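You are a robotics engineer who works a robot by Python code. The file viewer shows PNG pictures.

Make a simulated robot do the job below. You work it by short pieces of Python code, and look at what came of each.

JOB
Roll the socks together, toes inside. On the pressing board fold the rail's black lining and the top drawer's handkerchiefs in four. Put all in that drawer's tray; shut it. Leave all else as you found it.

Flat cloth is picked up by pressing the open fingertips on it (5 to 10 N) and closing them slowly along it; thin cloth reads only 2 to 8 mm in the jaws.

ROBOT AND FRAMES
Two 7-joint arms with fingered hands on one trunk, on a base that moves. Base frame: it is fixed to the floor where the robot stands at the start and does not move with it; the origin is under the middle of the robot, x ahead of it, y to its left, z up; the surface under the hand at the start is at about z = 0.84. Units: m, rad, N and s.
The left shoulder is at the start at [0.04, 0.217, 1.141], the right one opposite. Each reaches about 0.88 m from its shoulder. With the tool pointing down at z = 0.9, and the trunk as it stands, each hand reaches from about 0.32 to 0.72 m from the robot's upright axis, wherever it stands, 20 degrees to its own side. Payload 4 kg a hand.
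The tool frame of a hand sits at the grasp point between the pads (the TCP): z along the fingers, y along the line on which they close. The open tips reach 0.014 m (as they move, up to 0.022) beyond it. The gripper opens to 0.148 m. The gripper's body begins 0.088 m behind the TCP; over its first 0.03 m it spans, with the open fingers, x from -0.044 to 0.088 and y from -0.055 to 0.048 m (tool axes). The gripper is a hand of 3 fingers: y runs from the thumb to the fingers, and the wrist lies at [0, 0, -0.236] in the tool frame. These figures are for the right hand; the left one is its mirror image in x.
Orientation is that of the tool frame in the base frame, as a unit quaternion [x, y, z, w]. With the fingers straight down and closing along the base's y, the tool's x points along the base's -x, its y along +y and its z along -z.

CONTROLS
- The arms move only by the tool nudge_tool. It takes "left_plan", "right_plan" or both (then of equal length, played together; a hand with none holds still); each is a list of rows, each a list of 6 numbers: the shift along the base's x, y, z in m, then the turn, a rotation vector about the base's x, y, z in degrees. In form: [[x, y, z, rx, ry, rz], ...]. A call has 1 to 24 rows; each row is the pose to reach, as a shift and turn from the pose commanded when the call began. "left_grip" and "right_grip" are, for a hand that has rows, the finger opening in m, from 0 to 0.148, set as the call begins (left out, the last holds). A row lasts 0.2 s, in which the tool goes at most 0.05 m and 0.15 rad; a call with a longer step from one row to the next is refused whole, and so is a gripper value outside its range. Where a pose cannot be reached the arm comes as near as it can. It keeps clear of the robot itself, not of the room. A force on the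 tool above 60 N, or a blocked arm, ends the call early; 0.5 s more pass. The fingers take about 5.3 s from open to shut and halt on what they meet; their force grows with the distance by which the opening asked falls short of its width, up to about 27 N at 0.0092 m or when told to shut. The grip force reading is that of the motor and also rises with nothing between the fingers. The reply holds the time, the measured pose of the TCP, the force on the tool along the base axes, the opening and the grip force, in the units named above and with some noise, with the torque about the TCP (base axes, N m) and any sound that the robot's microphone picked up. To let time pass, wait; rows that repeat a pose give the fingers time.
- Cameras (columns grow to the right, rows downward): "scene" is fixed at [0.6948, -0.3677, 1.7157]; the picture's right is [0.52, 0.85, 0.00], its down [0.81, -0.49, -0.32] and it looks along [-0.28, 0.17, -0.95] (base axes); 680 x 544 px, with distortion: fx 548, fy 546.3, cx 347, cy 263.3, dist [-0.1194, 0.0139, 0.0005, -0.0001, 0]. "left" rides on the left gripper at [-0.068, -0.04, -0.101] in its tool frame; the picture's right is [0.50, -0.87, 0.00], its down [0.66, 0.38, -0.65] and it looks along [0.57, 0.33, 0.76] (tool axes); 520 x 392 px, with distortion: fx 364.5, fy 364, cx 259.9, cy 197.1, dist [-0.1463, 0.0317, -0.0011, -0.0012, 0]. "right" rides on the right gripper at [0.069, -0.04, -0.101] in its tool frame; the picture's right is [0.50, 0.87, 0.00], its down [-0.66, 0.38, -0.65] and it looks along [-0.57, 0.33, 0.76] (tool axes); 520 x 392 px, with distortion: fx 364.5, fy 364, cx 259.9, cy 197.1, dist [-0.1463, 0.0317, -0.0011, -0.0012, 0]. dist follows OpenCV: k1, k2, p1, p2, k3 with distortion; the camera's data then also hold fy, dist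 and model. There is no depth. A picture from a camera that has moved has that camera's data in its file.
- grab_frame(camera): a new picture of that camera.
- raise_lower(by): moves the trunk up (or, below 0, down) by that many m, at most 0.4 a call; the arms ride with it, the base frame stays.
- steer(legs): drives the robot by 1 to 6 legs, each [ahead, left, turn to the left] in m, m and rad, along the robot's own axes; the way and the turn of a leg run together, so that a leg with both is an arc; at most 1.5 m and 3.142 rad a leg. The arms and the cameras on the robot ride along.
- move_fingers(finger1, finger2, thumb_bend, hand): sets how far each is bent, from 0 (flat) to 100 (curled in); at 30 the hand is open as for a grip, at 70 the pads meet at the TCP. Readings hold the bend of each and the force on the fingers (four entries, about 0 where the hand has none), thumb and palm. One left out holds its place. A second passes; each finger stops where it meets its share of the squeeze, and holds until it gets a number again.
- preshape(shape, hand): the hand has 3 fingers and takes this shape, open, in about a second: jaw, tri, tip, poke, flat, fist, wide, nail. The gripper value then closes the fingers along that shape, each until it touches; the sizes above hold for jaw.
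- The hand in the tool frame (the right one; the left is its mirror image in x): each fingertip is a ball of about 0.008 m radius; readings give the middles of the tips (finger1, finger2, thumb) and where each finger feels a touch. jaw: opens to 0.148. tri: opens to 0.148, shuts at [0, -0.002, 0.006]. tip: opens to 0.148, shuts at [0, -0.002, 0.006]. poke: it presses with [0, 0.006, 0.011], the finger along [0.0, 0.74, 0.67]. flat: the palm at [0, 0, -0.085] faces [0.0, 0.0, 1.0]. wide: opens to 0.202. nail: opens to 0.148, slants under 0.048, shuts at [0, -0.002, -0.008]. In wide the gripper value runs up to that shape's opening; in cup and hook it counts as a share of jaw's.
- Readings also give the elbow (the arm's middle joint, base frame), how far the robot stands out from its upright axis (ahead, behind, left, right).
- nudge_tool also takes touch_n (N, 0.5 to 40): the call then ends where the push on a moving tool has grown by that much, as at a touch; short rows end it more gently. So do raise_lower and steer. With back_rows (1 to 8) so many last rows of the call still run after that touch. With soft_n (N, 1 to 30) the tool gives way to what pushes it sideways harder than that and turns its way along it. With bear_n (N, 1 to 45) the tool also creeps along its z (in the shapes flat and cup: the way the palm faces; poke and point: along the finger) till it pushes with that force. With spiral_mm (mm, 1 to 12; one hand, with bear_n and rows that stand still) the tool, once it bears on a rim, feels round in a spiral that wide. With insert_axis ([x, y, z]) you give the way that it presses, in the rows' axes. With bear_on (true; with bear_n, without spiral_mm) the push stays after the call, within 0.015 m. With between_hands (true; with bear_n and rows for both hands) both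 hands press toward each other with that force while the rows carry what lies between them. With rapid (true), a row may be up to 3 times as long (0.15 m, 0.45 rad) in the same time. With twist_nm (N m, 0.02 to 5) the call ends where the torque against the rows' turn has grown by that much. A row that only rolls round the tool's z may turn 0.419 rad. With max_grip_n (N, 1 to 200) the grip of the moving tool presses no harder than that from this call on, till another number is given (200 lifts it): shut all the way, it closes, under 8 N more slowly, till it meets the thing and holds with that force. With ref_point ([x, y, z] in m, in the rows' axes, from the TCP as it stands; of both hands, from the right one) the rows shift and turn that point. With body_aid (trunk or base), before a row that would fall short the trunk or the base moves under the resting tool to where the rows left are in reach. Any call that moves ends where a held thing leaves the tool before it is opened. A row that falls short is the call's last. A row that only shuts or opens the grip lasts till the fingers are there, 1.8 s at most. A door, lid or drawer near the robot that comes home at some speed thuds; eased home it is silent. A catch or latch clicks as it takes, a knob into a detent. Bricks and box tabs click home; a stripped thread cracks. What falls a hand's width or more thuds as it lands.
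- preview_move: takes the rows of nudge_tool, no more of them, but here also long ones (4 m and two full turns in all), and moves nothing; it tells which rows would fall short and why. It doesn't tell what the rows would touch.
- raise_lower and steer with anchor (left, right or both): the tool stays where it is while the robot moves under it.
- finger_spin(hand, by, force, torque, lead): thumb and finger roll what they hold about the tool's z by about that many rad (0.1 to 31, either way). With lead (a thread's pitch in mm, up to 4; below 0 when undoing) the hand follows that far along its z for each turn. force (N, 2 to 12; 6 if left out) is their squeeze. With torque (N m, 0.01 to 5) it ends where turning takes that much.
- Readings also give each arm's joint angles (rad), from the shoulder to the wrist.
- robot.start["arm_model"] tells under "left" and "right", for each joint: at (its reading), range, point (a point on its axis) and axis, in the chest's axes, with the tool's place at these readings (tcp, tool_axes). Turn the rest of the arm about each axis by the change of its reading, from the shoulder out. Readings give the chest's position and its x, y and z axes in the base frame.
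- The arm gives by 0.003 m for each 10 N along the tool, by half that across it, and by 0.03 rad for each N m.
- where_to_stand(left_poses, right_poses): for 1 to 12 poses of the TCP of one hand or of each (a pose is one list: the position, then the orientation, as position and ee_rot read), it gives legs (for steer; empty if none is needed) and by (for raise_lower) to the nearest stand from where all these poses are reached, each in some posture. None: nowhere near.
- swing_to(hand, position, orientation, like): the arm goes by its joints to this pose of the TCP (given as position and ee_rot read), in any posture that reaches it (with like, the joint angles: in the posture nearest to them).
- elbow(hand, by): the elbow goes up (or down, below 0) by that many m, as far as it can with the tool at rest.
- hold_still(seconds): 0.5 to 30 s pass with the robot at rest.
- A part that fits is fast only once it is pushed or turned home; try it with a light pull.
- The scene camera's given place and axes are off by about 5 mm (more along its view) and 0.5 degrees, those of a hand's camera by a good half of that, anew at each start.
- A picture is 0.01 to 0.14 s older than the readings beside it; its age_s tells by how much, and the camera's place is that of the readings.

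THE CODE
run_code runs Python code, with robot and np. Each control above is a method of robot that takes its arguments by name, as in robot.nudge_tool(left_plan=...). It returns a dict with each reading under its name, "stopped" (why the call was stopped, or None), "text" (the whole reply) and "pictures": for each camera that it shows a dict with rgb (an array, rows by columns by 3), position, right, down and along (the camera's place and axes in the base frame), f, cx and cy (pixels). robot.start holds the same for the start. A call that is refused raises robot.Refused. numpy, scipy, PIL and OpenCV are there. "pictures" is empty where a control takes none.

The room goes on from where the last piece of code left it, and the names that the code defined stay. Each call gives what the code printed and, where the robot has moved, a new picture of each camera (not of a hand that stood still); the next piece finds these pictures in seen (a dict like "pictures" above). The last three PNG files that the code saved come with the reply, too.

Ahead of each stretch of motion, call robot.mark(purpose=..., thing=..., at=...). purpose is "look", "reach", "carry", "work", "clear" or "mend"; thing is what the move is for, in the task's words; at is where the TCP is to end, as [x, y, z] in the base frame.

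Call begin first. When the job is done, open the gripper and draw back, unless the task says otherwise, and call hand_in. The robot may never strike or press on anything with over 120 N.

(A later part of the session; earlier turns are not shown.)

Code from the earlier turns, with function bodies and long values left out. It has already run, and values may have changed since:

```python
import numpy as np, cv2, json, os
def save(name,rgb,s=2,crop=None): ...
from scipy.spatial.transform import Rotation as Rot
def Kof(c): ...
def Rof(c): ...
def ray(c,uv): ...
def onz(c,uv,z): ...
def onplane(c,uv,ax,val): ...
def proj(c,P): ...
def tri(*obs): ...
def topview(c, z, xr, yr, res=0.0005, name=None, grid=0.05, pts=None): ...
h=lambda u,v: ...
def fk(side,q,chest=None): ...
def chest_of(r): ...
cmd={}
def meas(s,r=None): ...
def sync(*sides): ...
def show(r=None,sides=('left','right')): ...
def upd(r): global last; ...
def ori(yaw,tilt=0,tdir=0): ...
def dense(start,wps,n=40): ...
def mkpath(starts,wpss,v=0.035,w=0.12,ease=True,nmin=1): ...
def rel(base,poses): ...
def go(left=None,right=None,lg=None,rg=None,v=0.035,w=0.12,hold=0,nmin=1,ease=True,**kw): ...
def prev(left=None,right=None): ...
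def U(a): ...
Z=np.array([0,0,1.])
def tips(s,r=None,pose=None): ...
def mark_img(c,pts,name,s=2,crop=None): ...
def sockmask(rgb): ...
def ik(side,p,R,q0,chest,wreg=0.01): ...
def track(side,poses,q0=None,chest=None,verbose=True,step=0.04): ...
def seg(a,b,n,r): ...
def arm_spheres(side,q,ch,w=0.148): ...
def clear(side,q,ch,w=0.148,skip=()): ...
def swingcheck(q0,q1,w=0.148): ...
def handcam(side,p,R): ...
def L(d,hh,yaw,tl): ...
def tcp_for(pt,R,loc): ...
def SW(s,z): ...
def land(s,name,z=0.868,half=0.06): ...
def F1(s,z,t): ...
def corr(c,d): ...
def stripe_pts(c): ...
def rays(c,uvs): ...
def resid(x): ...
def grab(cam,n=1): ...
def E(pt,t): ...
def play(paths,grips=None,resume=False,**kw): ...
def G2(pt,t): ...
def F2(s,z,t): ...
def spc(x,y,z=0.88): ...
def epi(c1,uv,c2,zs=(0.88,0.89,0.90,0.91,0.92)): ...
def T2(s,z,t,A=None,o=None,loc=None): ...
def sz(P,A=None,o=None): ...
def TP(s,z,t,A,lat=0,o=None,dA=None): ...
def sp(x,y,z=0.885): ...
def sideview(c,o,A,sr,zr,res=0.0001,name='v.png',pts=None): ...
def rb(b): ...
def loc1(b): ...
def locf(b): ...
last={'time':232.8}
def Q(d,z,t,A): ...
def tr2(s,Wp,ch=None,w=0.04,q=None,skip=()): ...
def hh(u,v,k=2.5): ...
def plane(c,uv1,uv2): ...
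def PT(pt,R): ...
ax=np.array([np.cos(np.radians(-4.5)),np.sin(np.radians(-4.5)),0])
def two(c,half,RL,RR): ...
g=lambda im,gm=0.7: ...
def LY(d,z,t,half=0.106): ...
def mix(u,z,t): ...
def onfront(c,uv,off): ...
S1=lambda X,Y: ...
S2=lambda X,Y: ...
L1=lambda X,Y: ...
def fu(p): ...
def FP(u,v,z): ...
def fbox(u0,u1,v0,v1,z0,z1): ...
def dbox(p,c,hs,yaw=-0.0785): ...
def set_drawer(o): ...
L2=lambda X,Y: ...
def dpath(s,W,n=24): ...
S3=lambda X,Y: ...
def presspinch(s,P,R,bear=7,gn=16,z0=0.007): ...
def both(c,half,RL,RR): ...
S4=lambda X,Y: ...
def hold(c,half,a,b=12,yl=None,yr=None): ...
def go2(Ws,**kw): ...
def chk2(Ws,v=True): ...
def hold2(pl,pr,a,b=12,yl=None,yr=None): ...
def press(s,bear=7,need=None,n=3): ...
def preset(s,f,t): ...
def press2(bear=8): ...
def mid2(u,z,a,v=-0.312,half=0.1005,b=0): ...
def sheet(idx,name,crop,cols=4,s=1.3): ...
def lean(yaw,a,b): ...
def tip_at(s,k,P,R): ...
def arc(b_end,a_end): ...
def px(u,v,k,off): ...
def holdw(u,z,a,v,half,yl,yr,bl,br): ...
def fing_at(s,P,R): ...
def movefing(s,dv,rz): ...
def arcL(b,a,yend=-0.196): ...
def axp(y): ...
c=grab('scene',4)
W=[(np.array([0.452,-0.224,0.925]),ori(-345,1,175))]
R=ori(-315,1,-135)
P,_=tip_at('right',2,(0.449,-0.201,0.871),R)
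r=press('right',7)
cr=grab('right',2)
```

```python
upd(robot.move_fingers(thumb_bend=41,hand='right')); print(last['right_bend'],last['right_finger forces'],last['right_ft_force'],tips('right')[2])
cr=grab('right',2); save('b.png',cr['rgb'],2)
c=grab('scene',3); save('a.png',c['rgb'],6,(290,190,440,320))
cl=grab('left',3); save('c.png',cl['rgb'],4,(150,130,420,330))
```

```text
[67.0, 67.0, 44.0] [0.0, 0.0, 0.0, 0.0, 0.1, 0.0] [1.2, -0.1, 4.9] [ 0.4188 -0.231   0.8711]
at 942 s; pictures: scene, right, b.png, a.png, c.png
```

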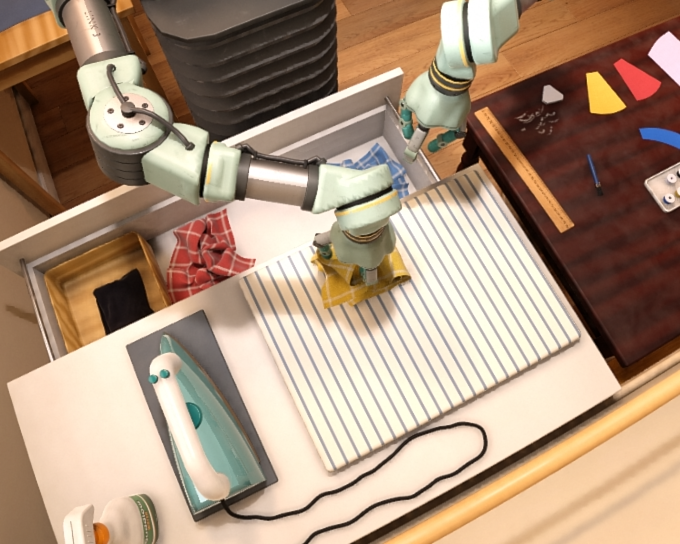

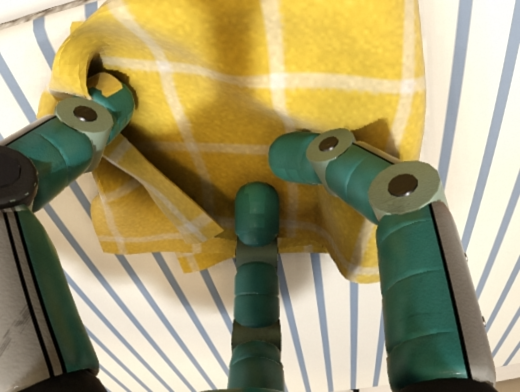

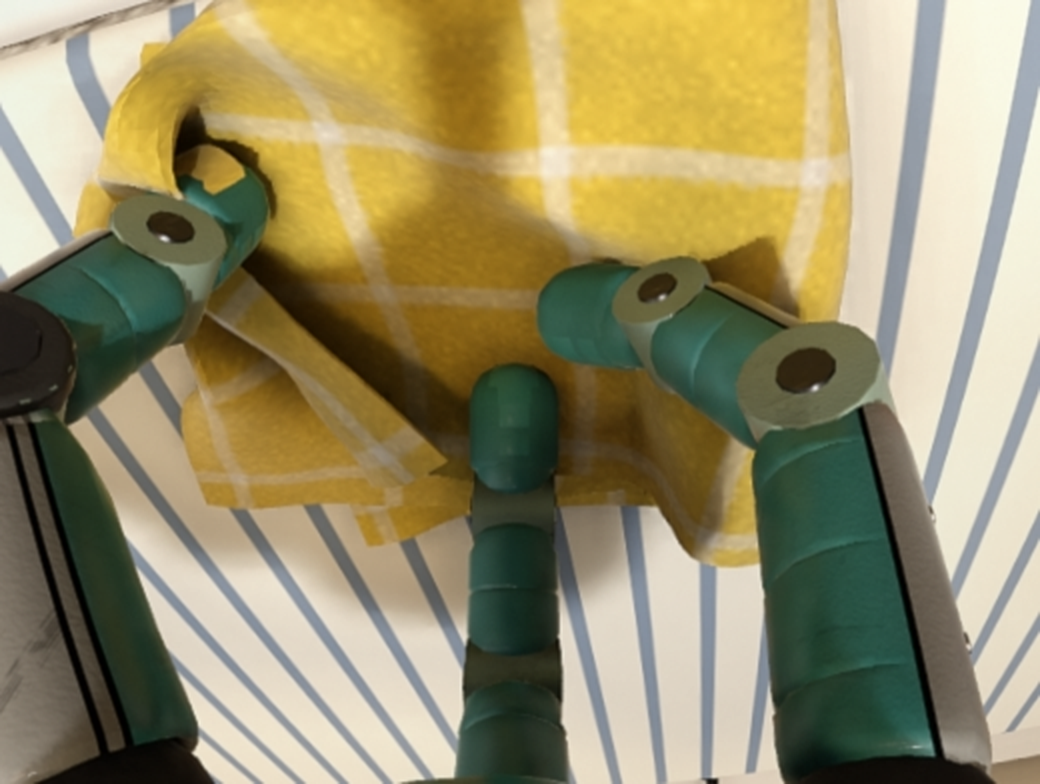

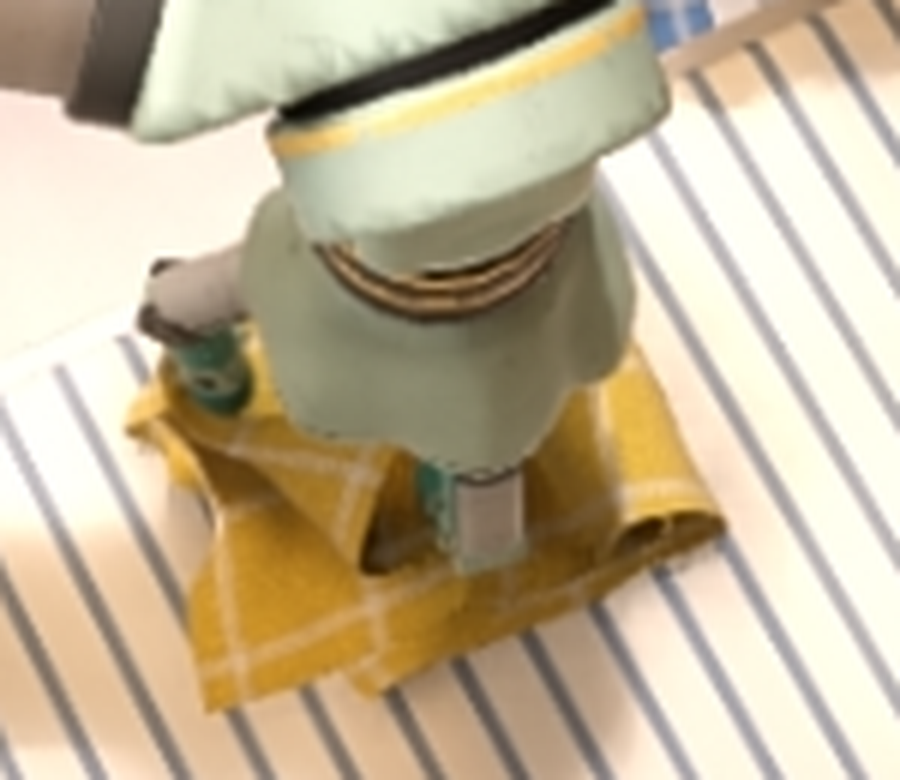

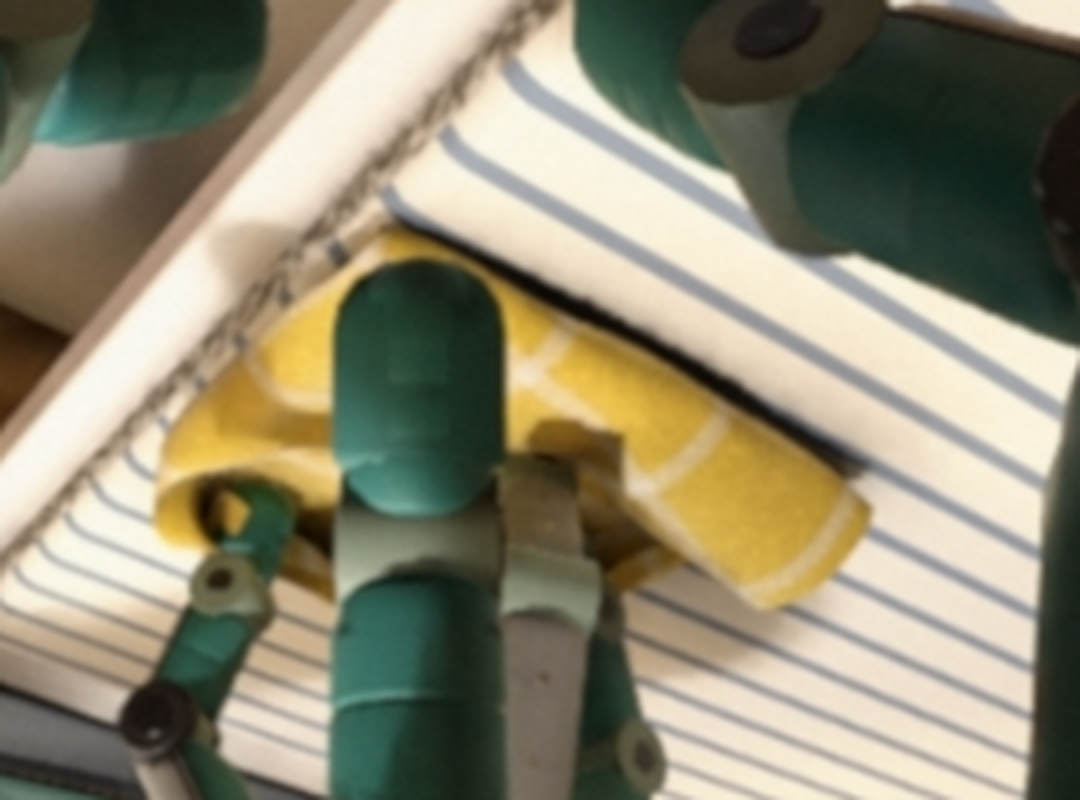

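```python
robot.mark(purpose='clear',thing='yellow handkerchief',at=[0.44,-0.22,0.945])
p,R=cmd['right']
r=go(right=[(p+np.array([0,0,0.02]),R),(np.array([0.445,-0.215,0.945]),R)],v=0.02,resume=True)
cr=grab('right',3); save('b.png',cr['rgb'],2)
c=grab('scene',3); save('a.png',c['rgb'],6,(290,190,440,320))
cl=grab('left',3); save('c.png',cl['rgb'],4,(150,130,420,330))
```

```text
off by right 0.0217
STOP: stopped in row 4 (right hand): the held thing left the tool; the commanded pose is now the measured one
at 944 s; pictures: scene, right, b.png, a.png, c.png
```

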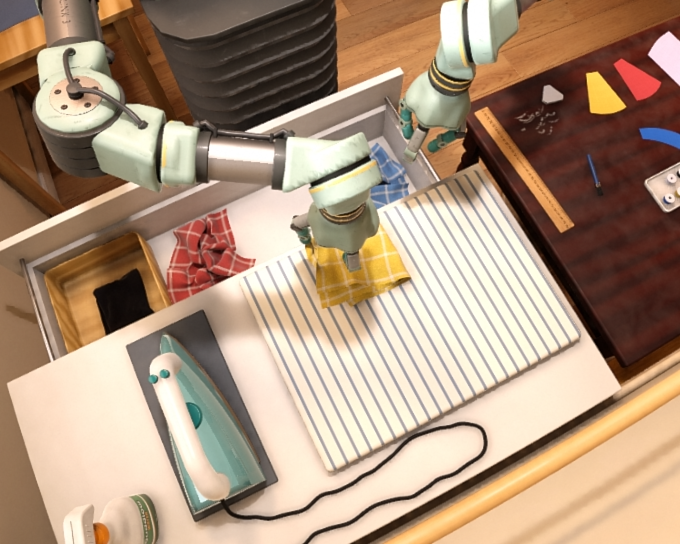

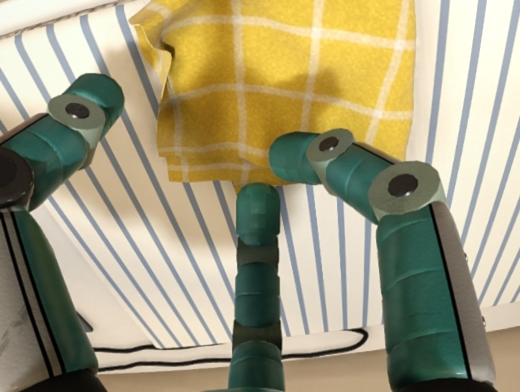

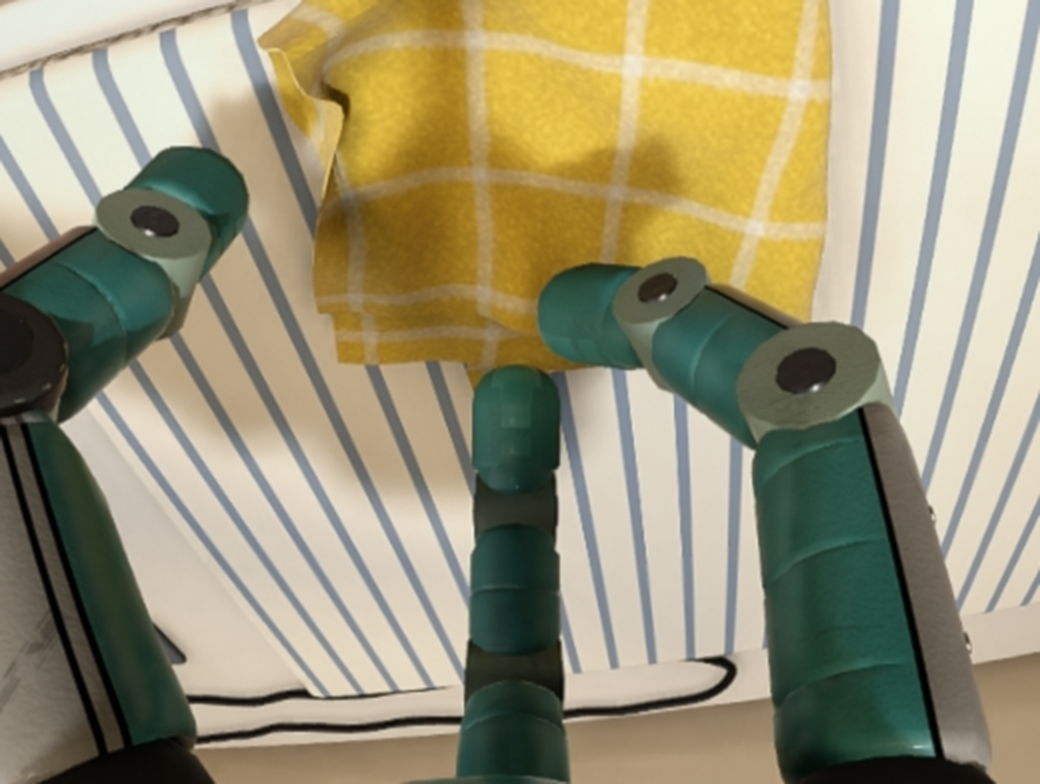

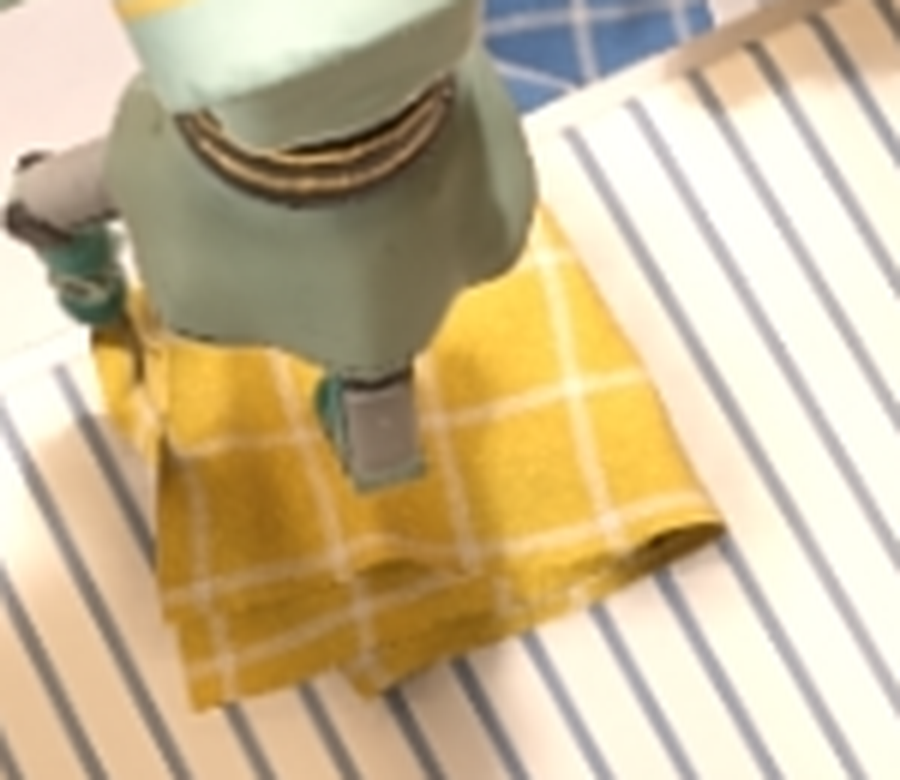

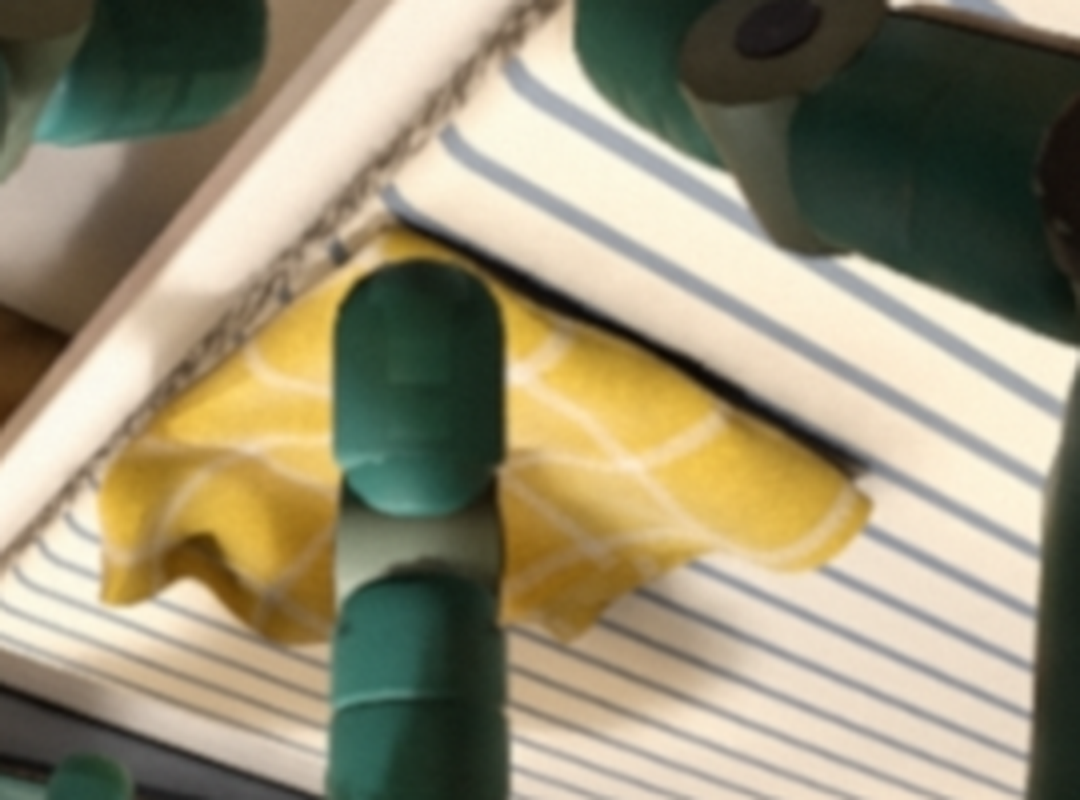

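```python
topview(cr,0.868,(0.36,0.55),(-0.32,-0.09),0.00025,'a.png',grid=0.02)
topview(c,0.868,(0.36,0.55),(-0.32,-0.09),0.00025,'b.png',grid=0.02)
topview(cl,0.868,(0.36,0.55),(-0.32,-0.09),0.00025,'c.png',grid=0.02)
```

```text
at 944 s; pictures: a.png, b.png, c.png
```

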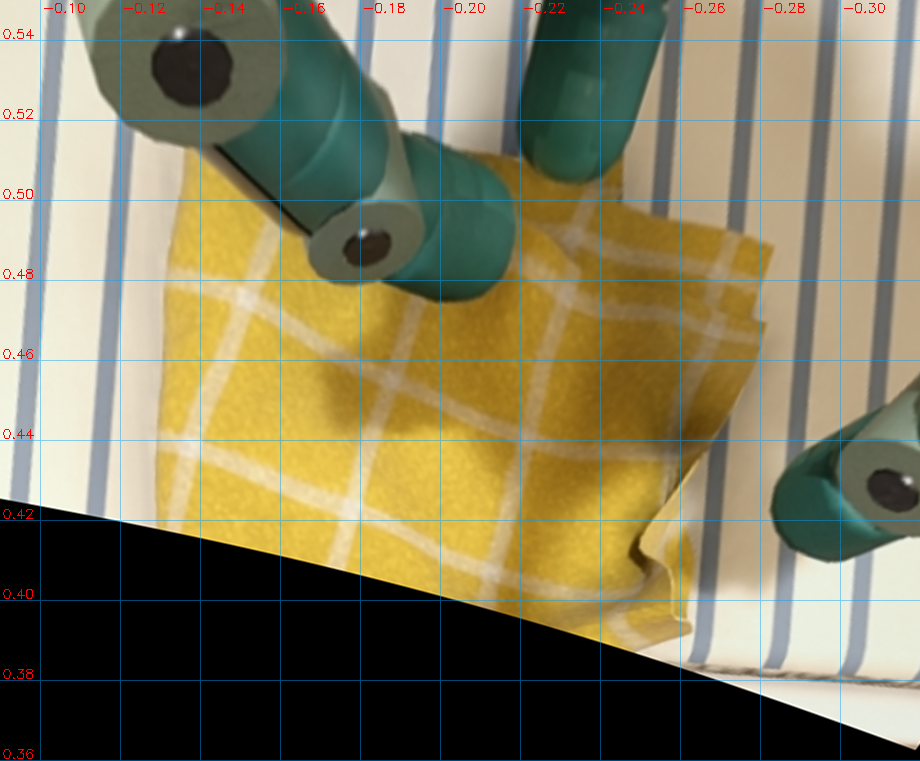

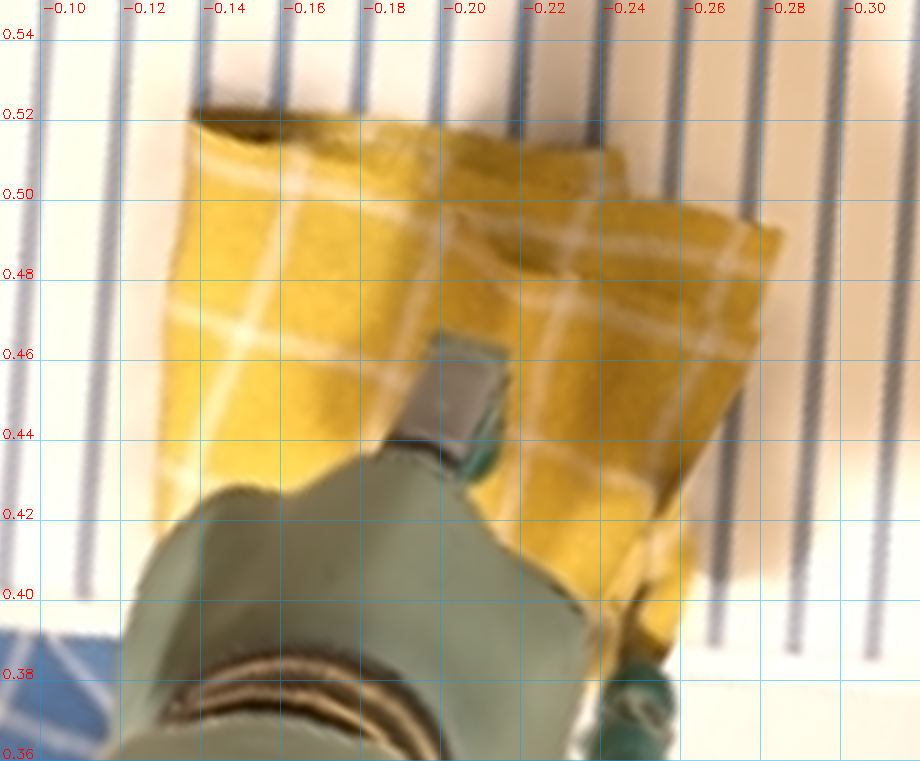

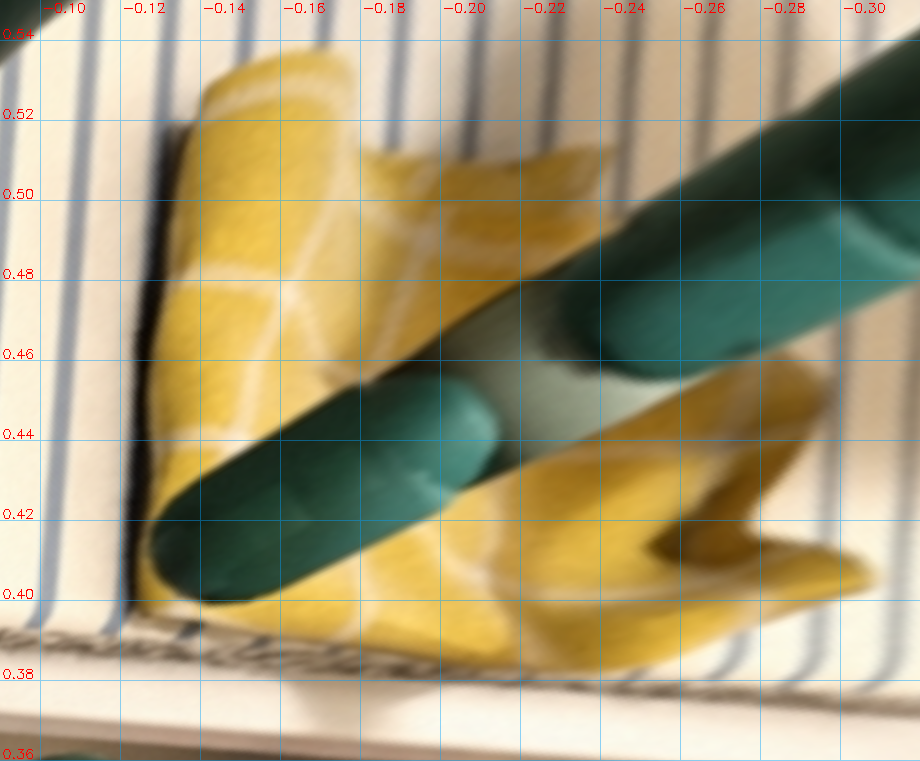

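```python
R=ori(-277,9,83)
P,_=fing_at('right',(0.4755,-0.263,0.870),R); print(P)
W=[(np.array([0.468,-0.258,0.915]),R),(P+Z*0.012,R)]
prev(right=W+[(P+np.array([0.027,0.024,0]),R)]); tr2('right',W,w=0.02,skip=('board',))
robot.mark(purpose='reach',thing='yellow handkerchief',at=list(P))
r=go(right=W,v=0.025,w=0.13)
print(tips('right'))
cr=land('right','a.png',0.866,0.07)
```

```text
[ 0.4748 -0.2695  0.8764]
every row is in reach
right fingertips at the last pose, as now bent (base frame): [[0.49, -0.238, 0.87], [0.514, -0.241, 0.869], [0.494, -0.306, 0.88]]
[ 0.47 -0.26  0.92] err 0.000 0.0 q [ 1.57  0.16 -1.74  1.11  2.16 -1.88  0.02] elb [ 0.27 -0.41  1.19] wr [ 0.47 -0.22  1.15]
       [('top', 0.058), ('iron', 0.164), ('handle', 0.202)]
[ 0.47 -0.27  0.89] err 0.000 0.0 q [ 1.52  0.16 -1.74  1.06  2.1  -1.84 -0.04] elb [ 0.27 -0.41  1.17] wr [ 0.48 -0.23  1.12]
       [('top', 0.031), ('iron', 0.15), ('handle', 0.19)]
[[ 0.4636 -0.2616  0.8829]
 [ 0.4869 -0.264   0.8819]
 [ 0.4681 -0.3296  0.892 ]]
at 946 s; pictures: scene, right, a.png
```

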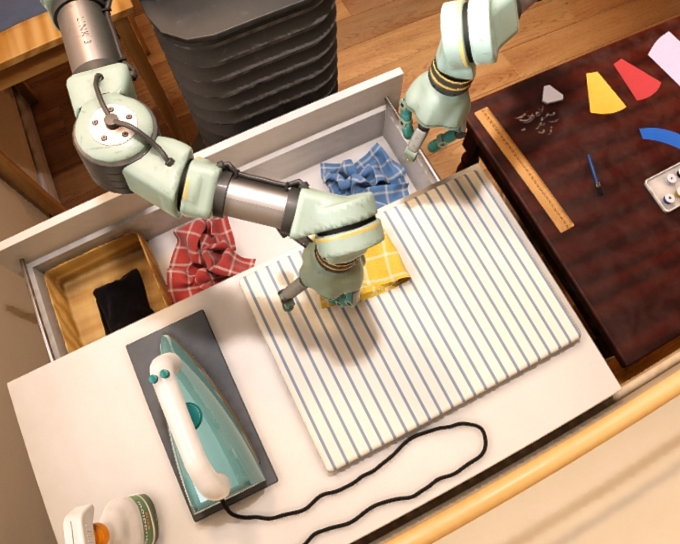

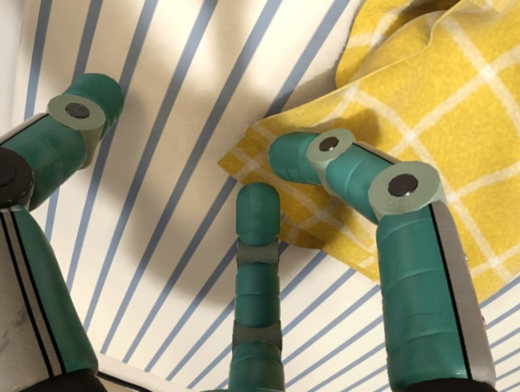

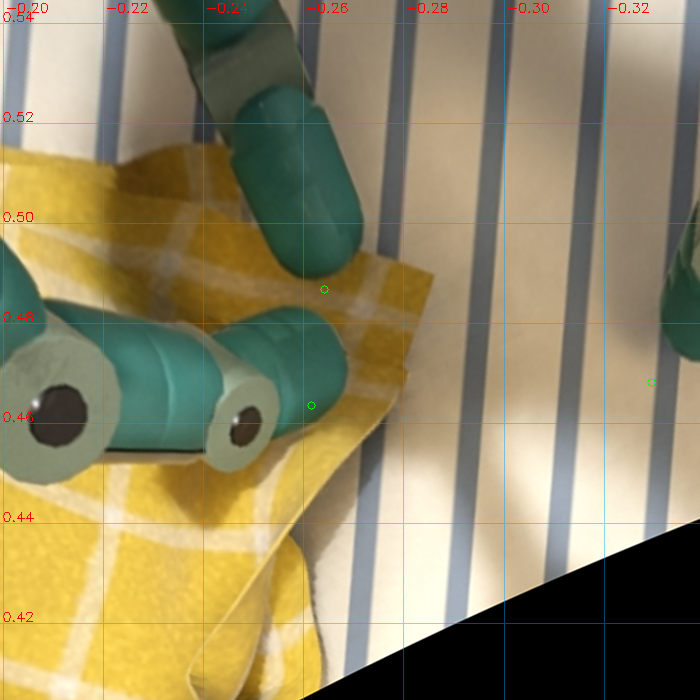

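```python
robot.mark(purpose='work',thing='yellow handkerchief',at=list(P+np.array([0.026,0.026,0])))
r=go(right=[(P-Z*0.004,R)],v=0.012,touch_n=5,resume=True)
r=press('right',11); show(r,('right',))
p0,R0=cmd['right']
R1=Rot.from_euler('z',10,degrees=True)*R0
r=go(right=[movefing('right',(0.026,0.027,0),Rot.from_euler('z',10,degrees=True))],v=0.008,bear_n=11,resume=True); show(r,('right',)); print(tips('right'))
cr=grab('right',2); save('b.png',cr['rgb'],2)
cl=grab('left',3); save('c.png',cl['rgb'],4,(150,130,420,330))
```

```text
STOP: stopped in row 2 (right hand): the force on the tool changed by as much as was asked; the commanded pose now lies on the row's line, as far along as the tool got
t 948.4 stopped None
right p [ 0.475  -0.2688  0.8774] z [-0.02 -0.15 -0.99] y [ 0.12  0.98 -0.15] F [-1.3, -0.6, 10.3] w 0.0533 gf 1.2 ff [0.1, 2.7, 0.0, 0.0, 0.1, 0.0] 
    q [1.497, 0.166, -1.721, 1.065, 2.072, -1.833, -0.042] elb [0.267, -0.414, 1.162]
t 950.1 stopped None
right p [ 0.5013 -0.246   0.8749] z [ 0.   -0.16 -0.99] y [-0.05  0.99 -0.16] F [-5.1, -5.6, 12.3] w 0.0479 gf 0.7 ff [0.0, 1.2, 0.0, 0.1, 0.1, 0.0] 
    q [1.464, 0.037, -1.672, 0.831, 2.025, -1.847, -0.305] elb [0.271, -0.367, 1.152]
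[[ 0.4887 -0.2465  0.8722]
 [ 0.509  -0.2439  0.8708]
 [ 0.5052 -0.3065  0.8784]]
at 950 s; pictures: scene, right, b.png, c.png
```

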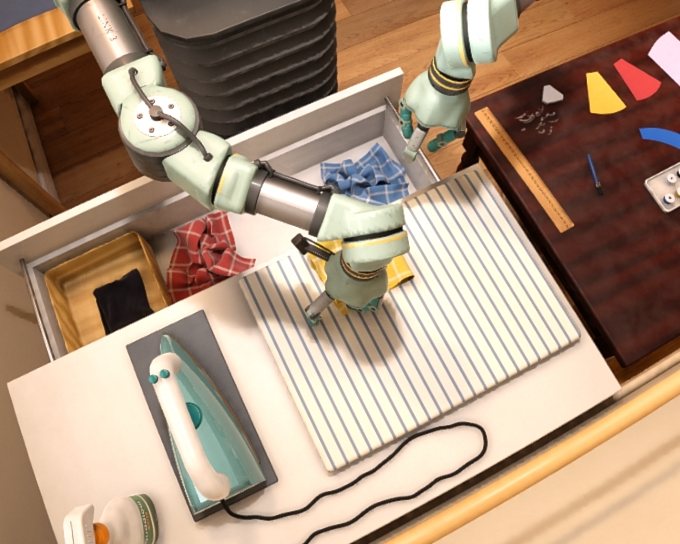

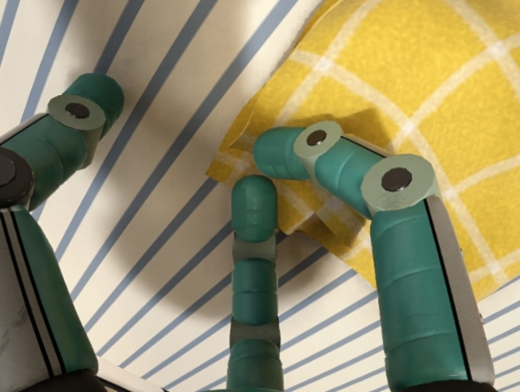

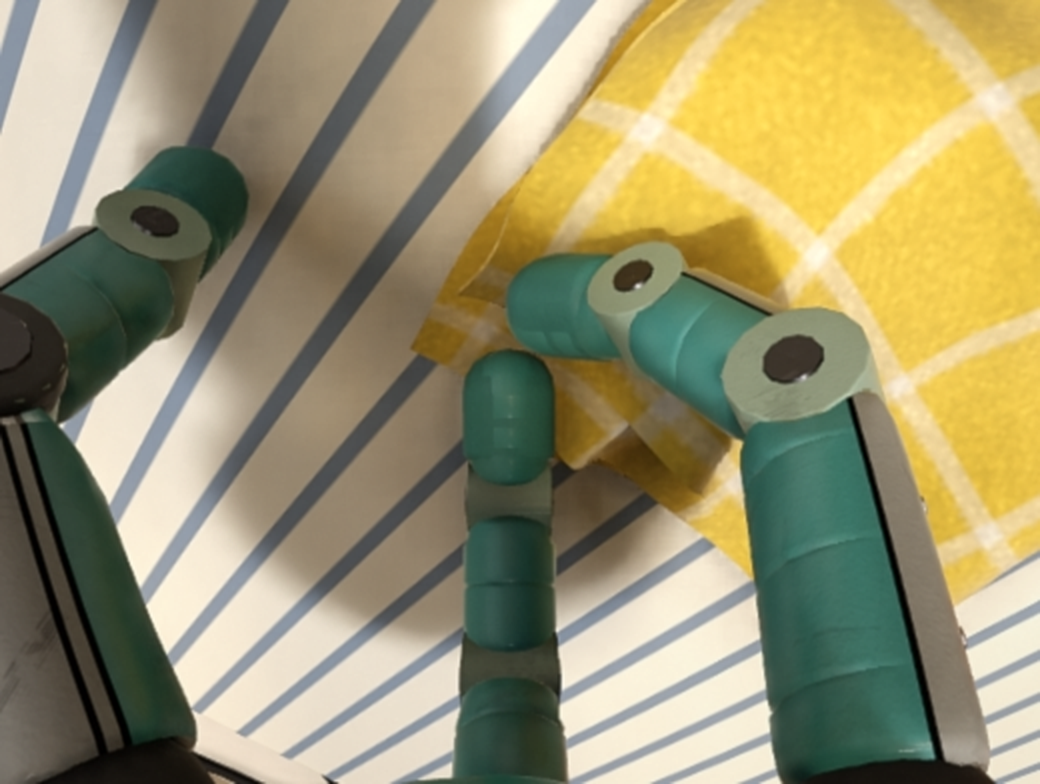

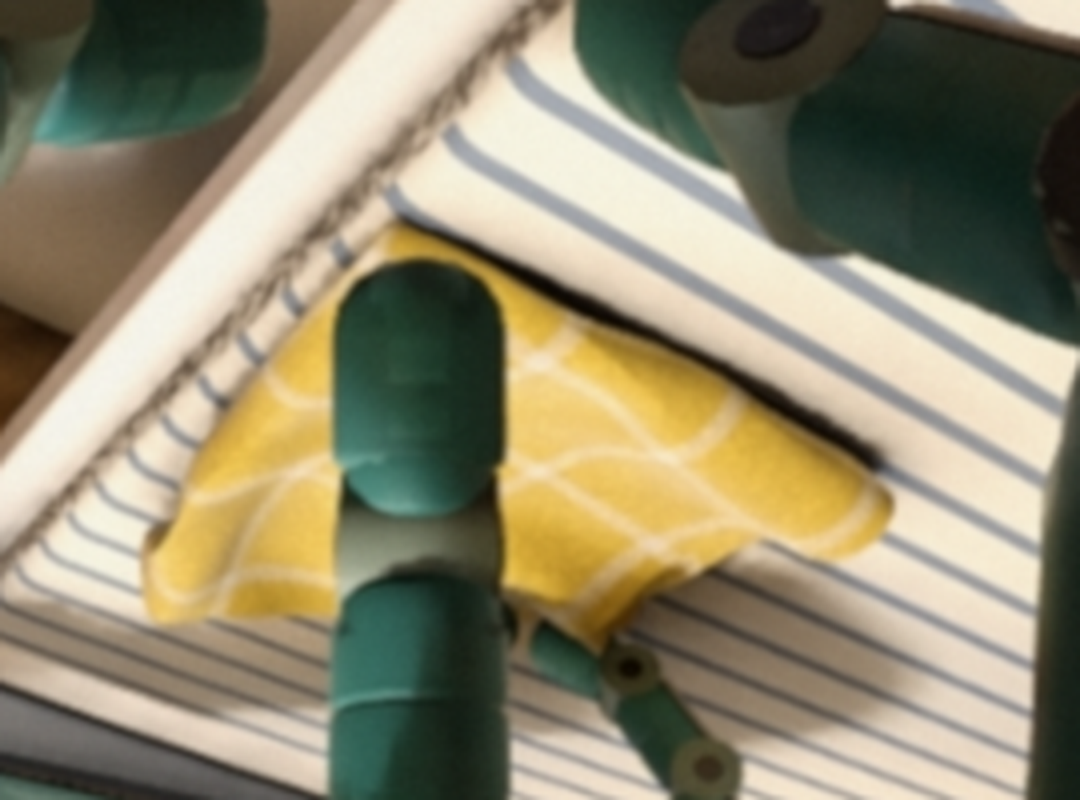

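```python
p,R=cmd['right']
Rg=ori(-364.5,2,175.5)
W=[(p+Z*0.025,R),(np.array([0.47,-0.225,0.935]),ori(-305,5,110)),(np.array([0.425,-0.19,0.935]),Rg)]
prev(right=W)
robot.mark(purpose='reach',thing='yellow handkerchief',at=[0.425,-0.188,0.88])
r=go(right=W,v=0.03,w=0.14,resume=True)
show(r,('right',)); print(tips('right'))
cr=grab('right',3); save('a.png',cr['rgb'],2)
topview(cr,0.868,(0.36,0.55),(-0.30,-0.09),0.00025,'b.png',grid=0.02,pts=tips('right'))
c=grab('scene',3); save('c.png',c['rgb'],6,(290,190,440,320))
```

```text
every row is in reach
right fingertips at the last pose, as now bent (base frame): [[0.427, -0.176, 0.926], [0.427, -0.196, 0.927], [0.364, -0.184, 0.921]]
t 953.6 stopped None
right p [ 0.4256 -0.1878  0.9292] z [ 0.04 -0.01 -1.  ] y [ 1.   -0.07  0.04] F [0.3, -1.7, 0.1] w 0.0544 gf 0.2 ff [0.0, 0.0, 0.0, 0.0, 0.0, 0.1] 
    q [1.747, 0.152, -1.946, 1.407, 2.196, -1.491, 1.623] elb [0.265, -0.411, 1.246]
[[ 0.4344 -0.1757  0.9225]
 [ 0.4313 -0.2003  0.9239]
 [ 0.3656 -0.1842  0.9207]]
at 954 s; pictures: scene, right, a.png, b.png, c.png
```

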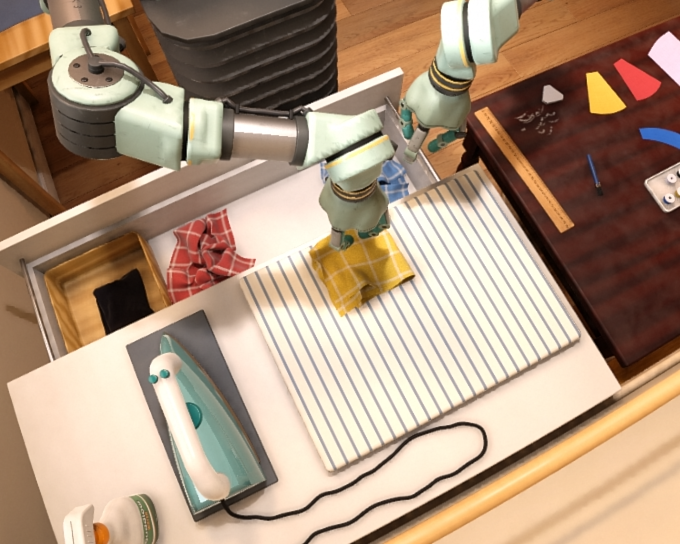

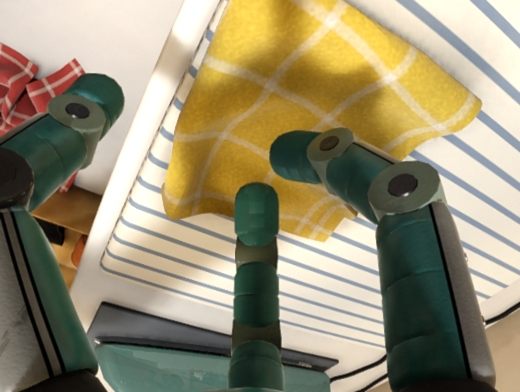

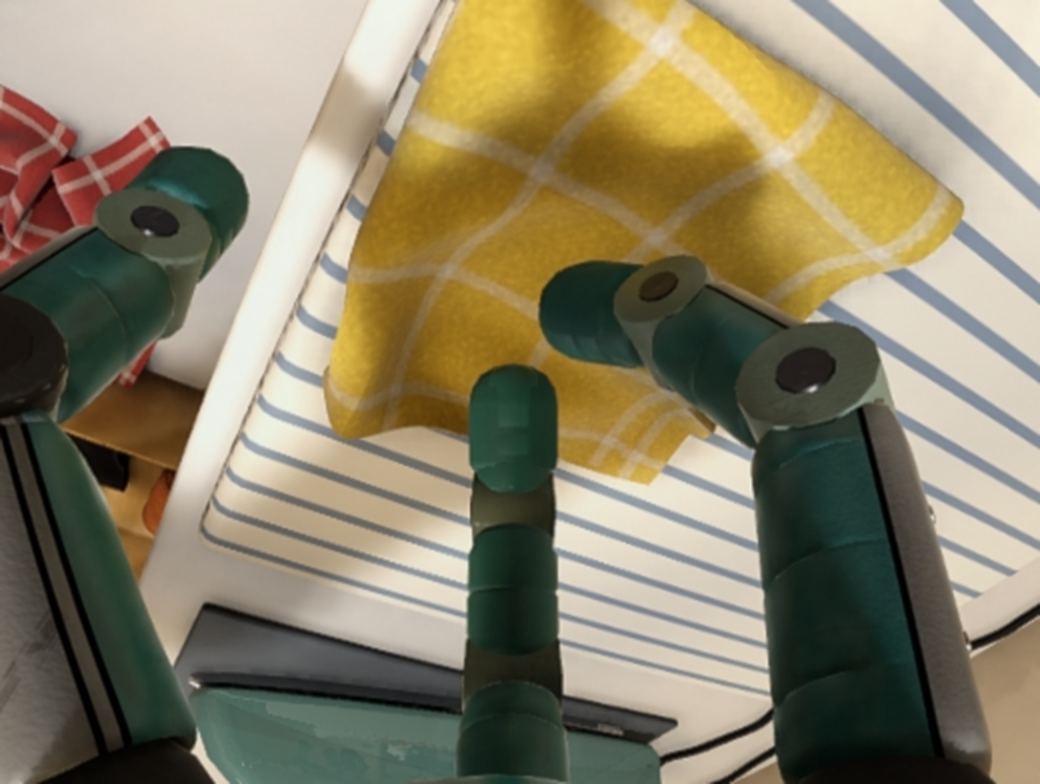

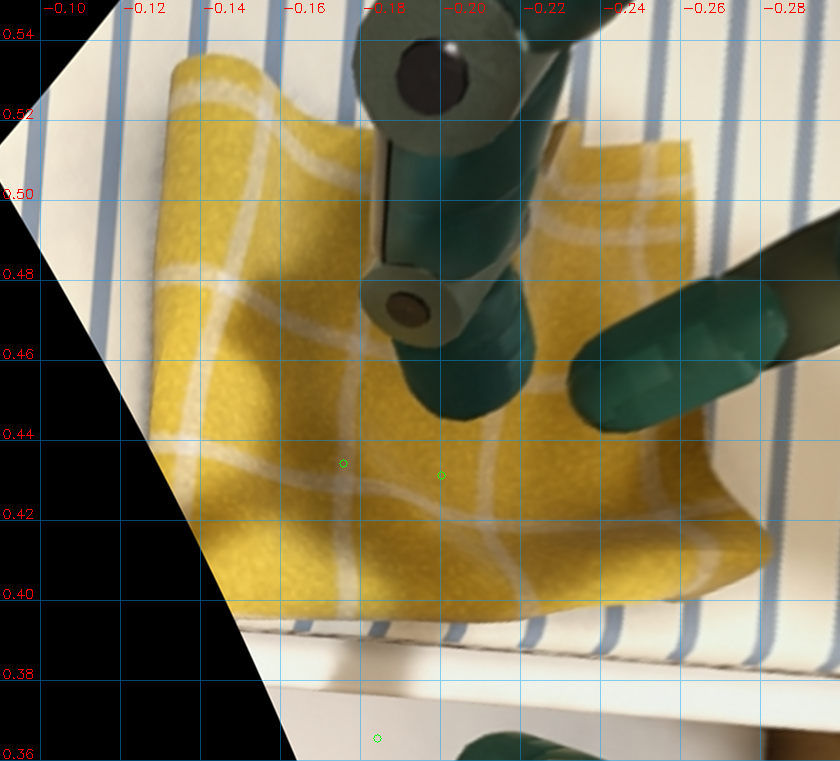

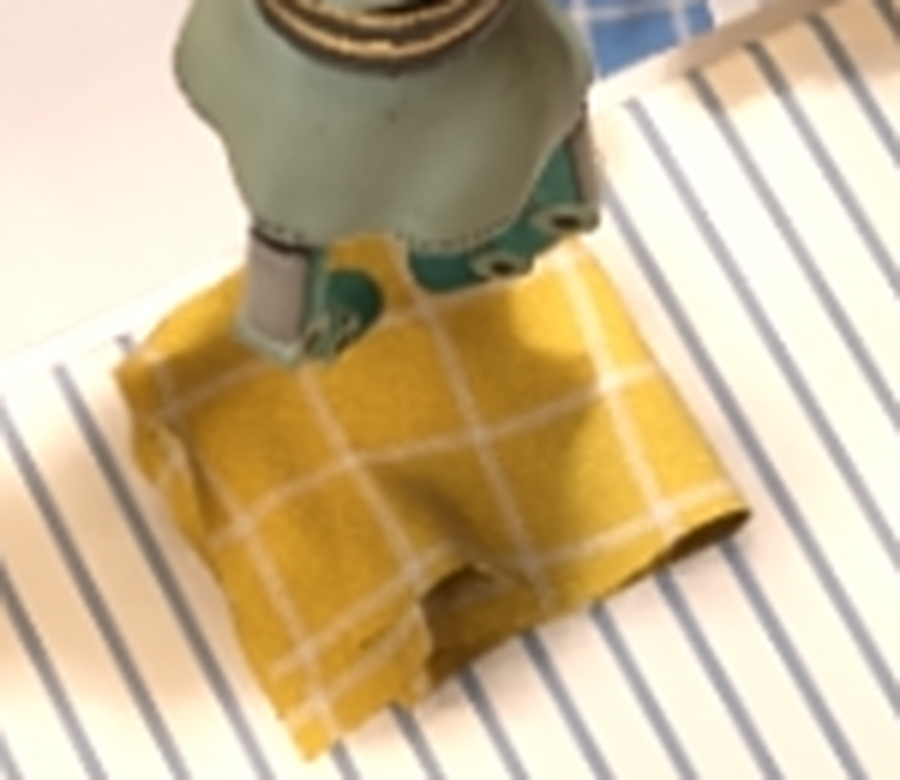

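```python
preset('right',67,50)
Rg=ori(-364.5,5.5,175.5)
T0=np.array([0.3795,-0.187,0.8725])
P0,_=tip_at('right',2,T0,Rg); P1,_=tip_at('right',2,T0+ax*0.0105+np.array([0,0,-0.001]),Rg)
r=go(right=[(P0+Z*0.02,Rg),(P0,Rg)],v=0.02,resume=True)
print(tips('right'),r['right_ft_force'])
cr=grab('right',2); save('a.png',cr['rgb'],2)
r=go(right=[(P1,Rg)],v=0.01,resume=True)
r=press('right',10); show(r,('right',)); print(tips('right'))
cr=grab('right',2); save('b.png',cr['rgb'],2)
cl=grab('left',3); save('c.png',cl['rgb'],4,(150,130,420,330))
```

```text
right [67.0, 67.0, 50.0] [[0.0128, 0.0076, 0.0069], [-0.012, 0.0064, 0.0057], [0.0008, -0.0455, 0.0055]]
[[ 0.4328 -0.179   0.8718]
 [ 0.4309 -0.2004  0.8728]
 [ 0.3797 -0.1849  0.8677]] [-0.2, -1.5, 4.7]
t 958.3 stopped None
right p [ 0.4353 -0.1898  0.8783] z [ 0.09 -0.01 -1.  ] y [ 0.99 -0.08  0.09] F [2.3, -0.6, 9.3] w 0.0378 gf 4.6 ff [0.1, 0.0, 0.0, 0.0, 8.8, 0.1] 
    q [1.653, 0.148, -1.97, 1.395, 2.025, -1.391, 1.628] elb [0.269, -0.41, 1.211]
[[ 0.444  -0.1795  0.8729]
 [ 0.4411 -0.2018  0.8726]
 [ 0.3906 -0.1861  0.8683]]
at 958 s; pictures: scene, right, a.png, b.png, c.png
```

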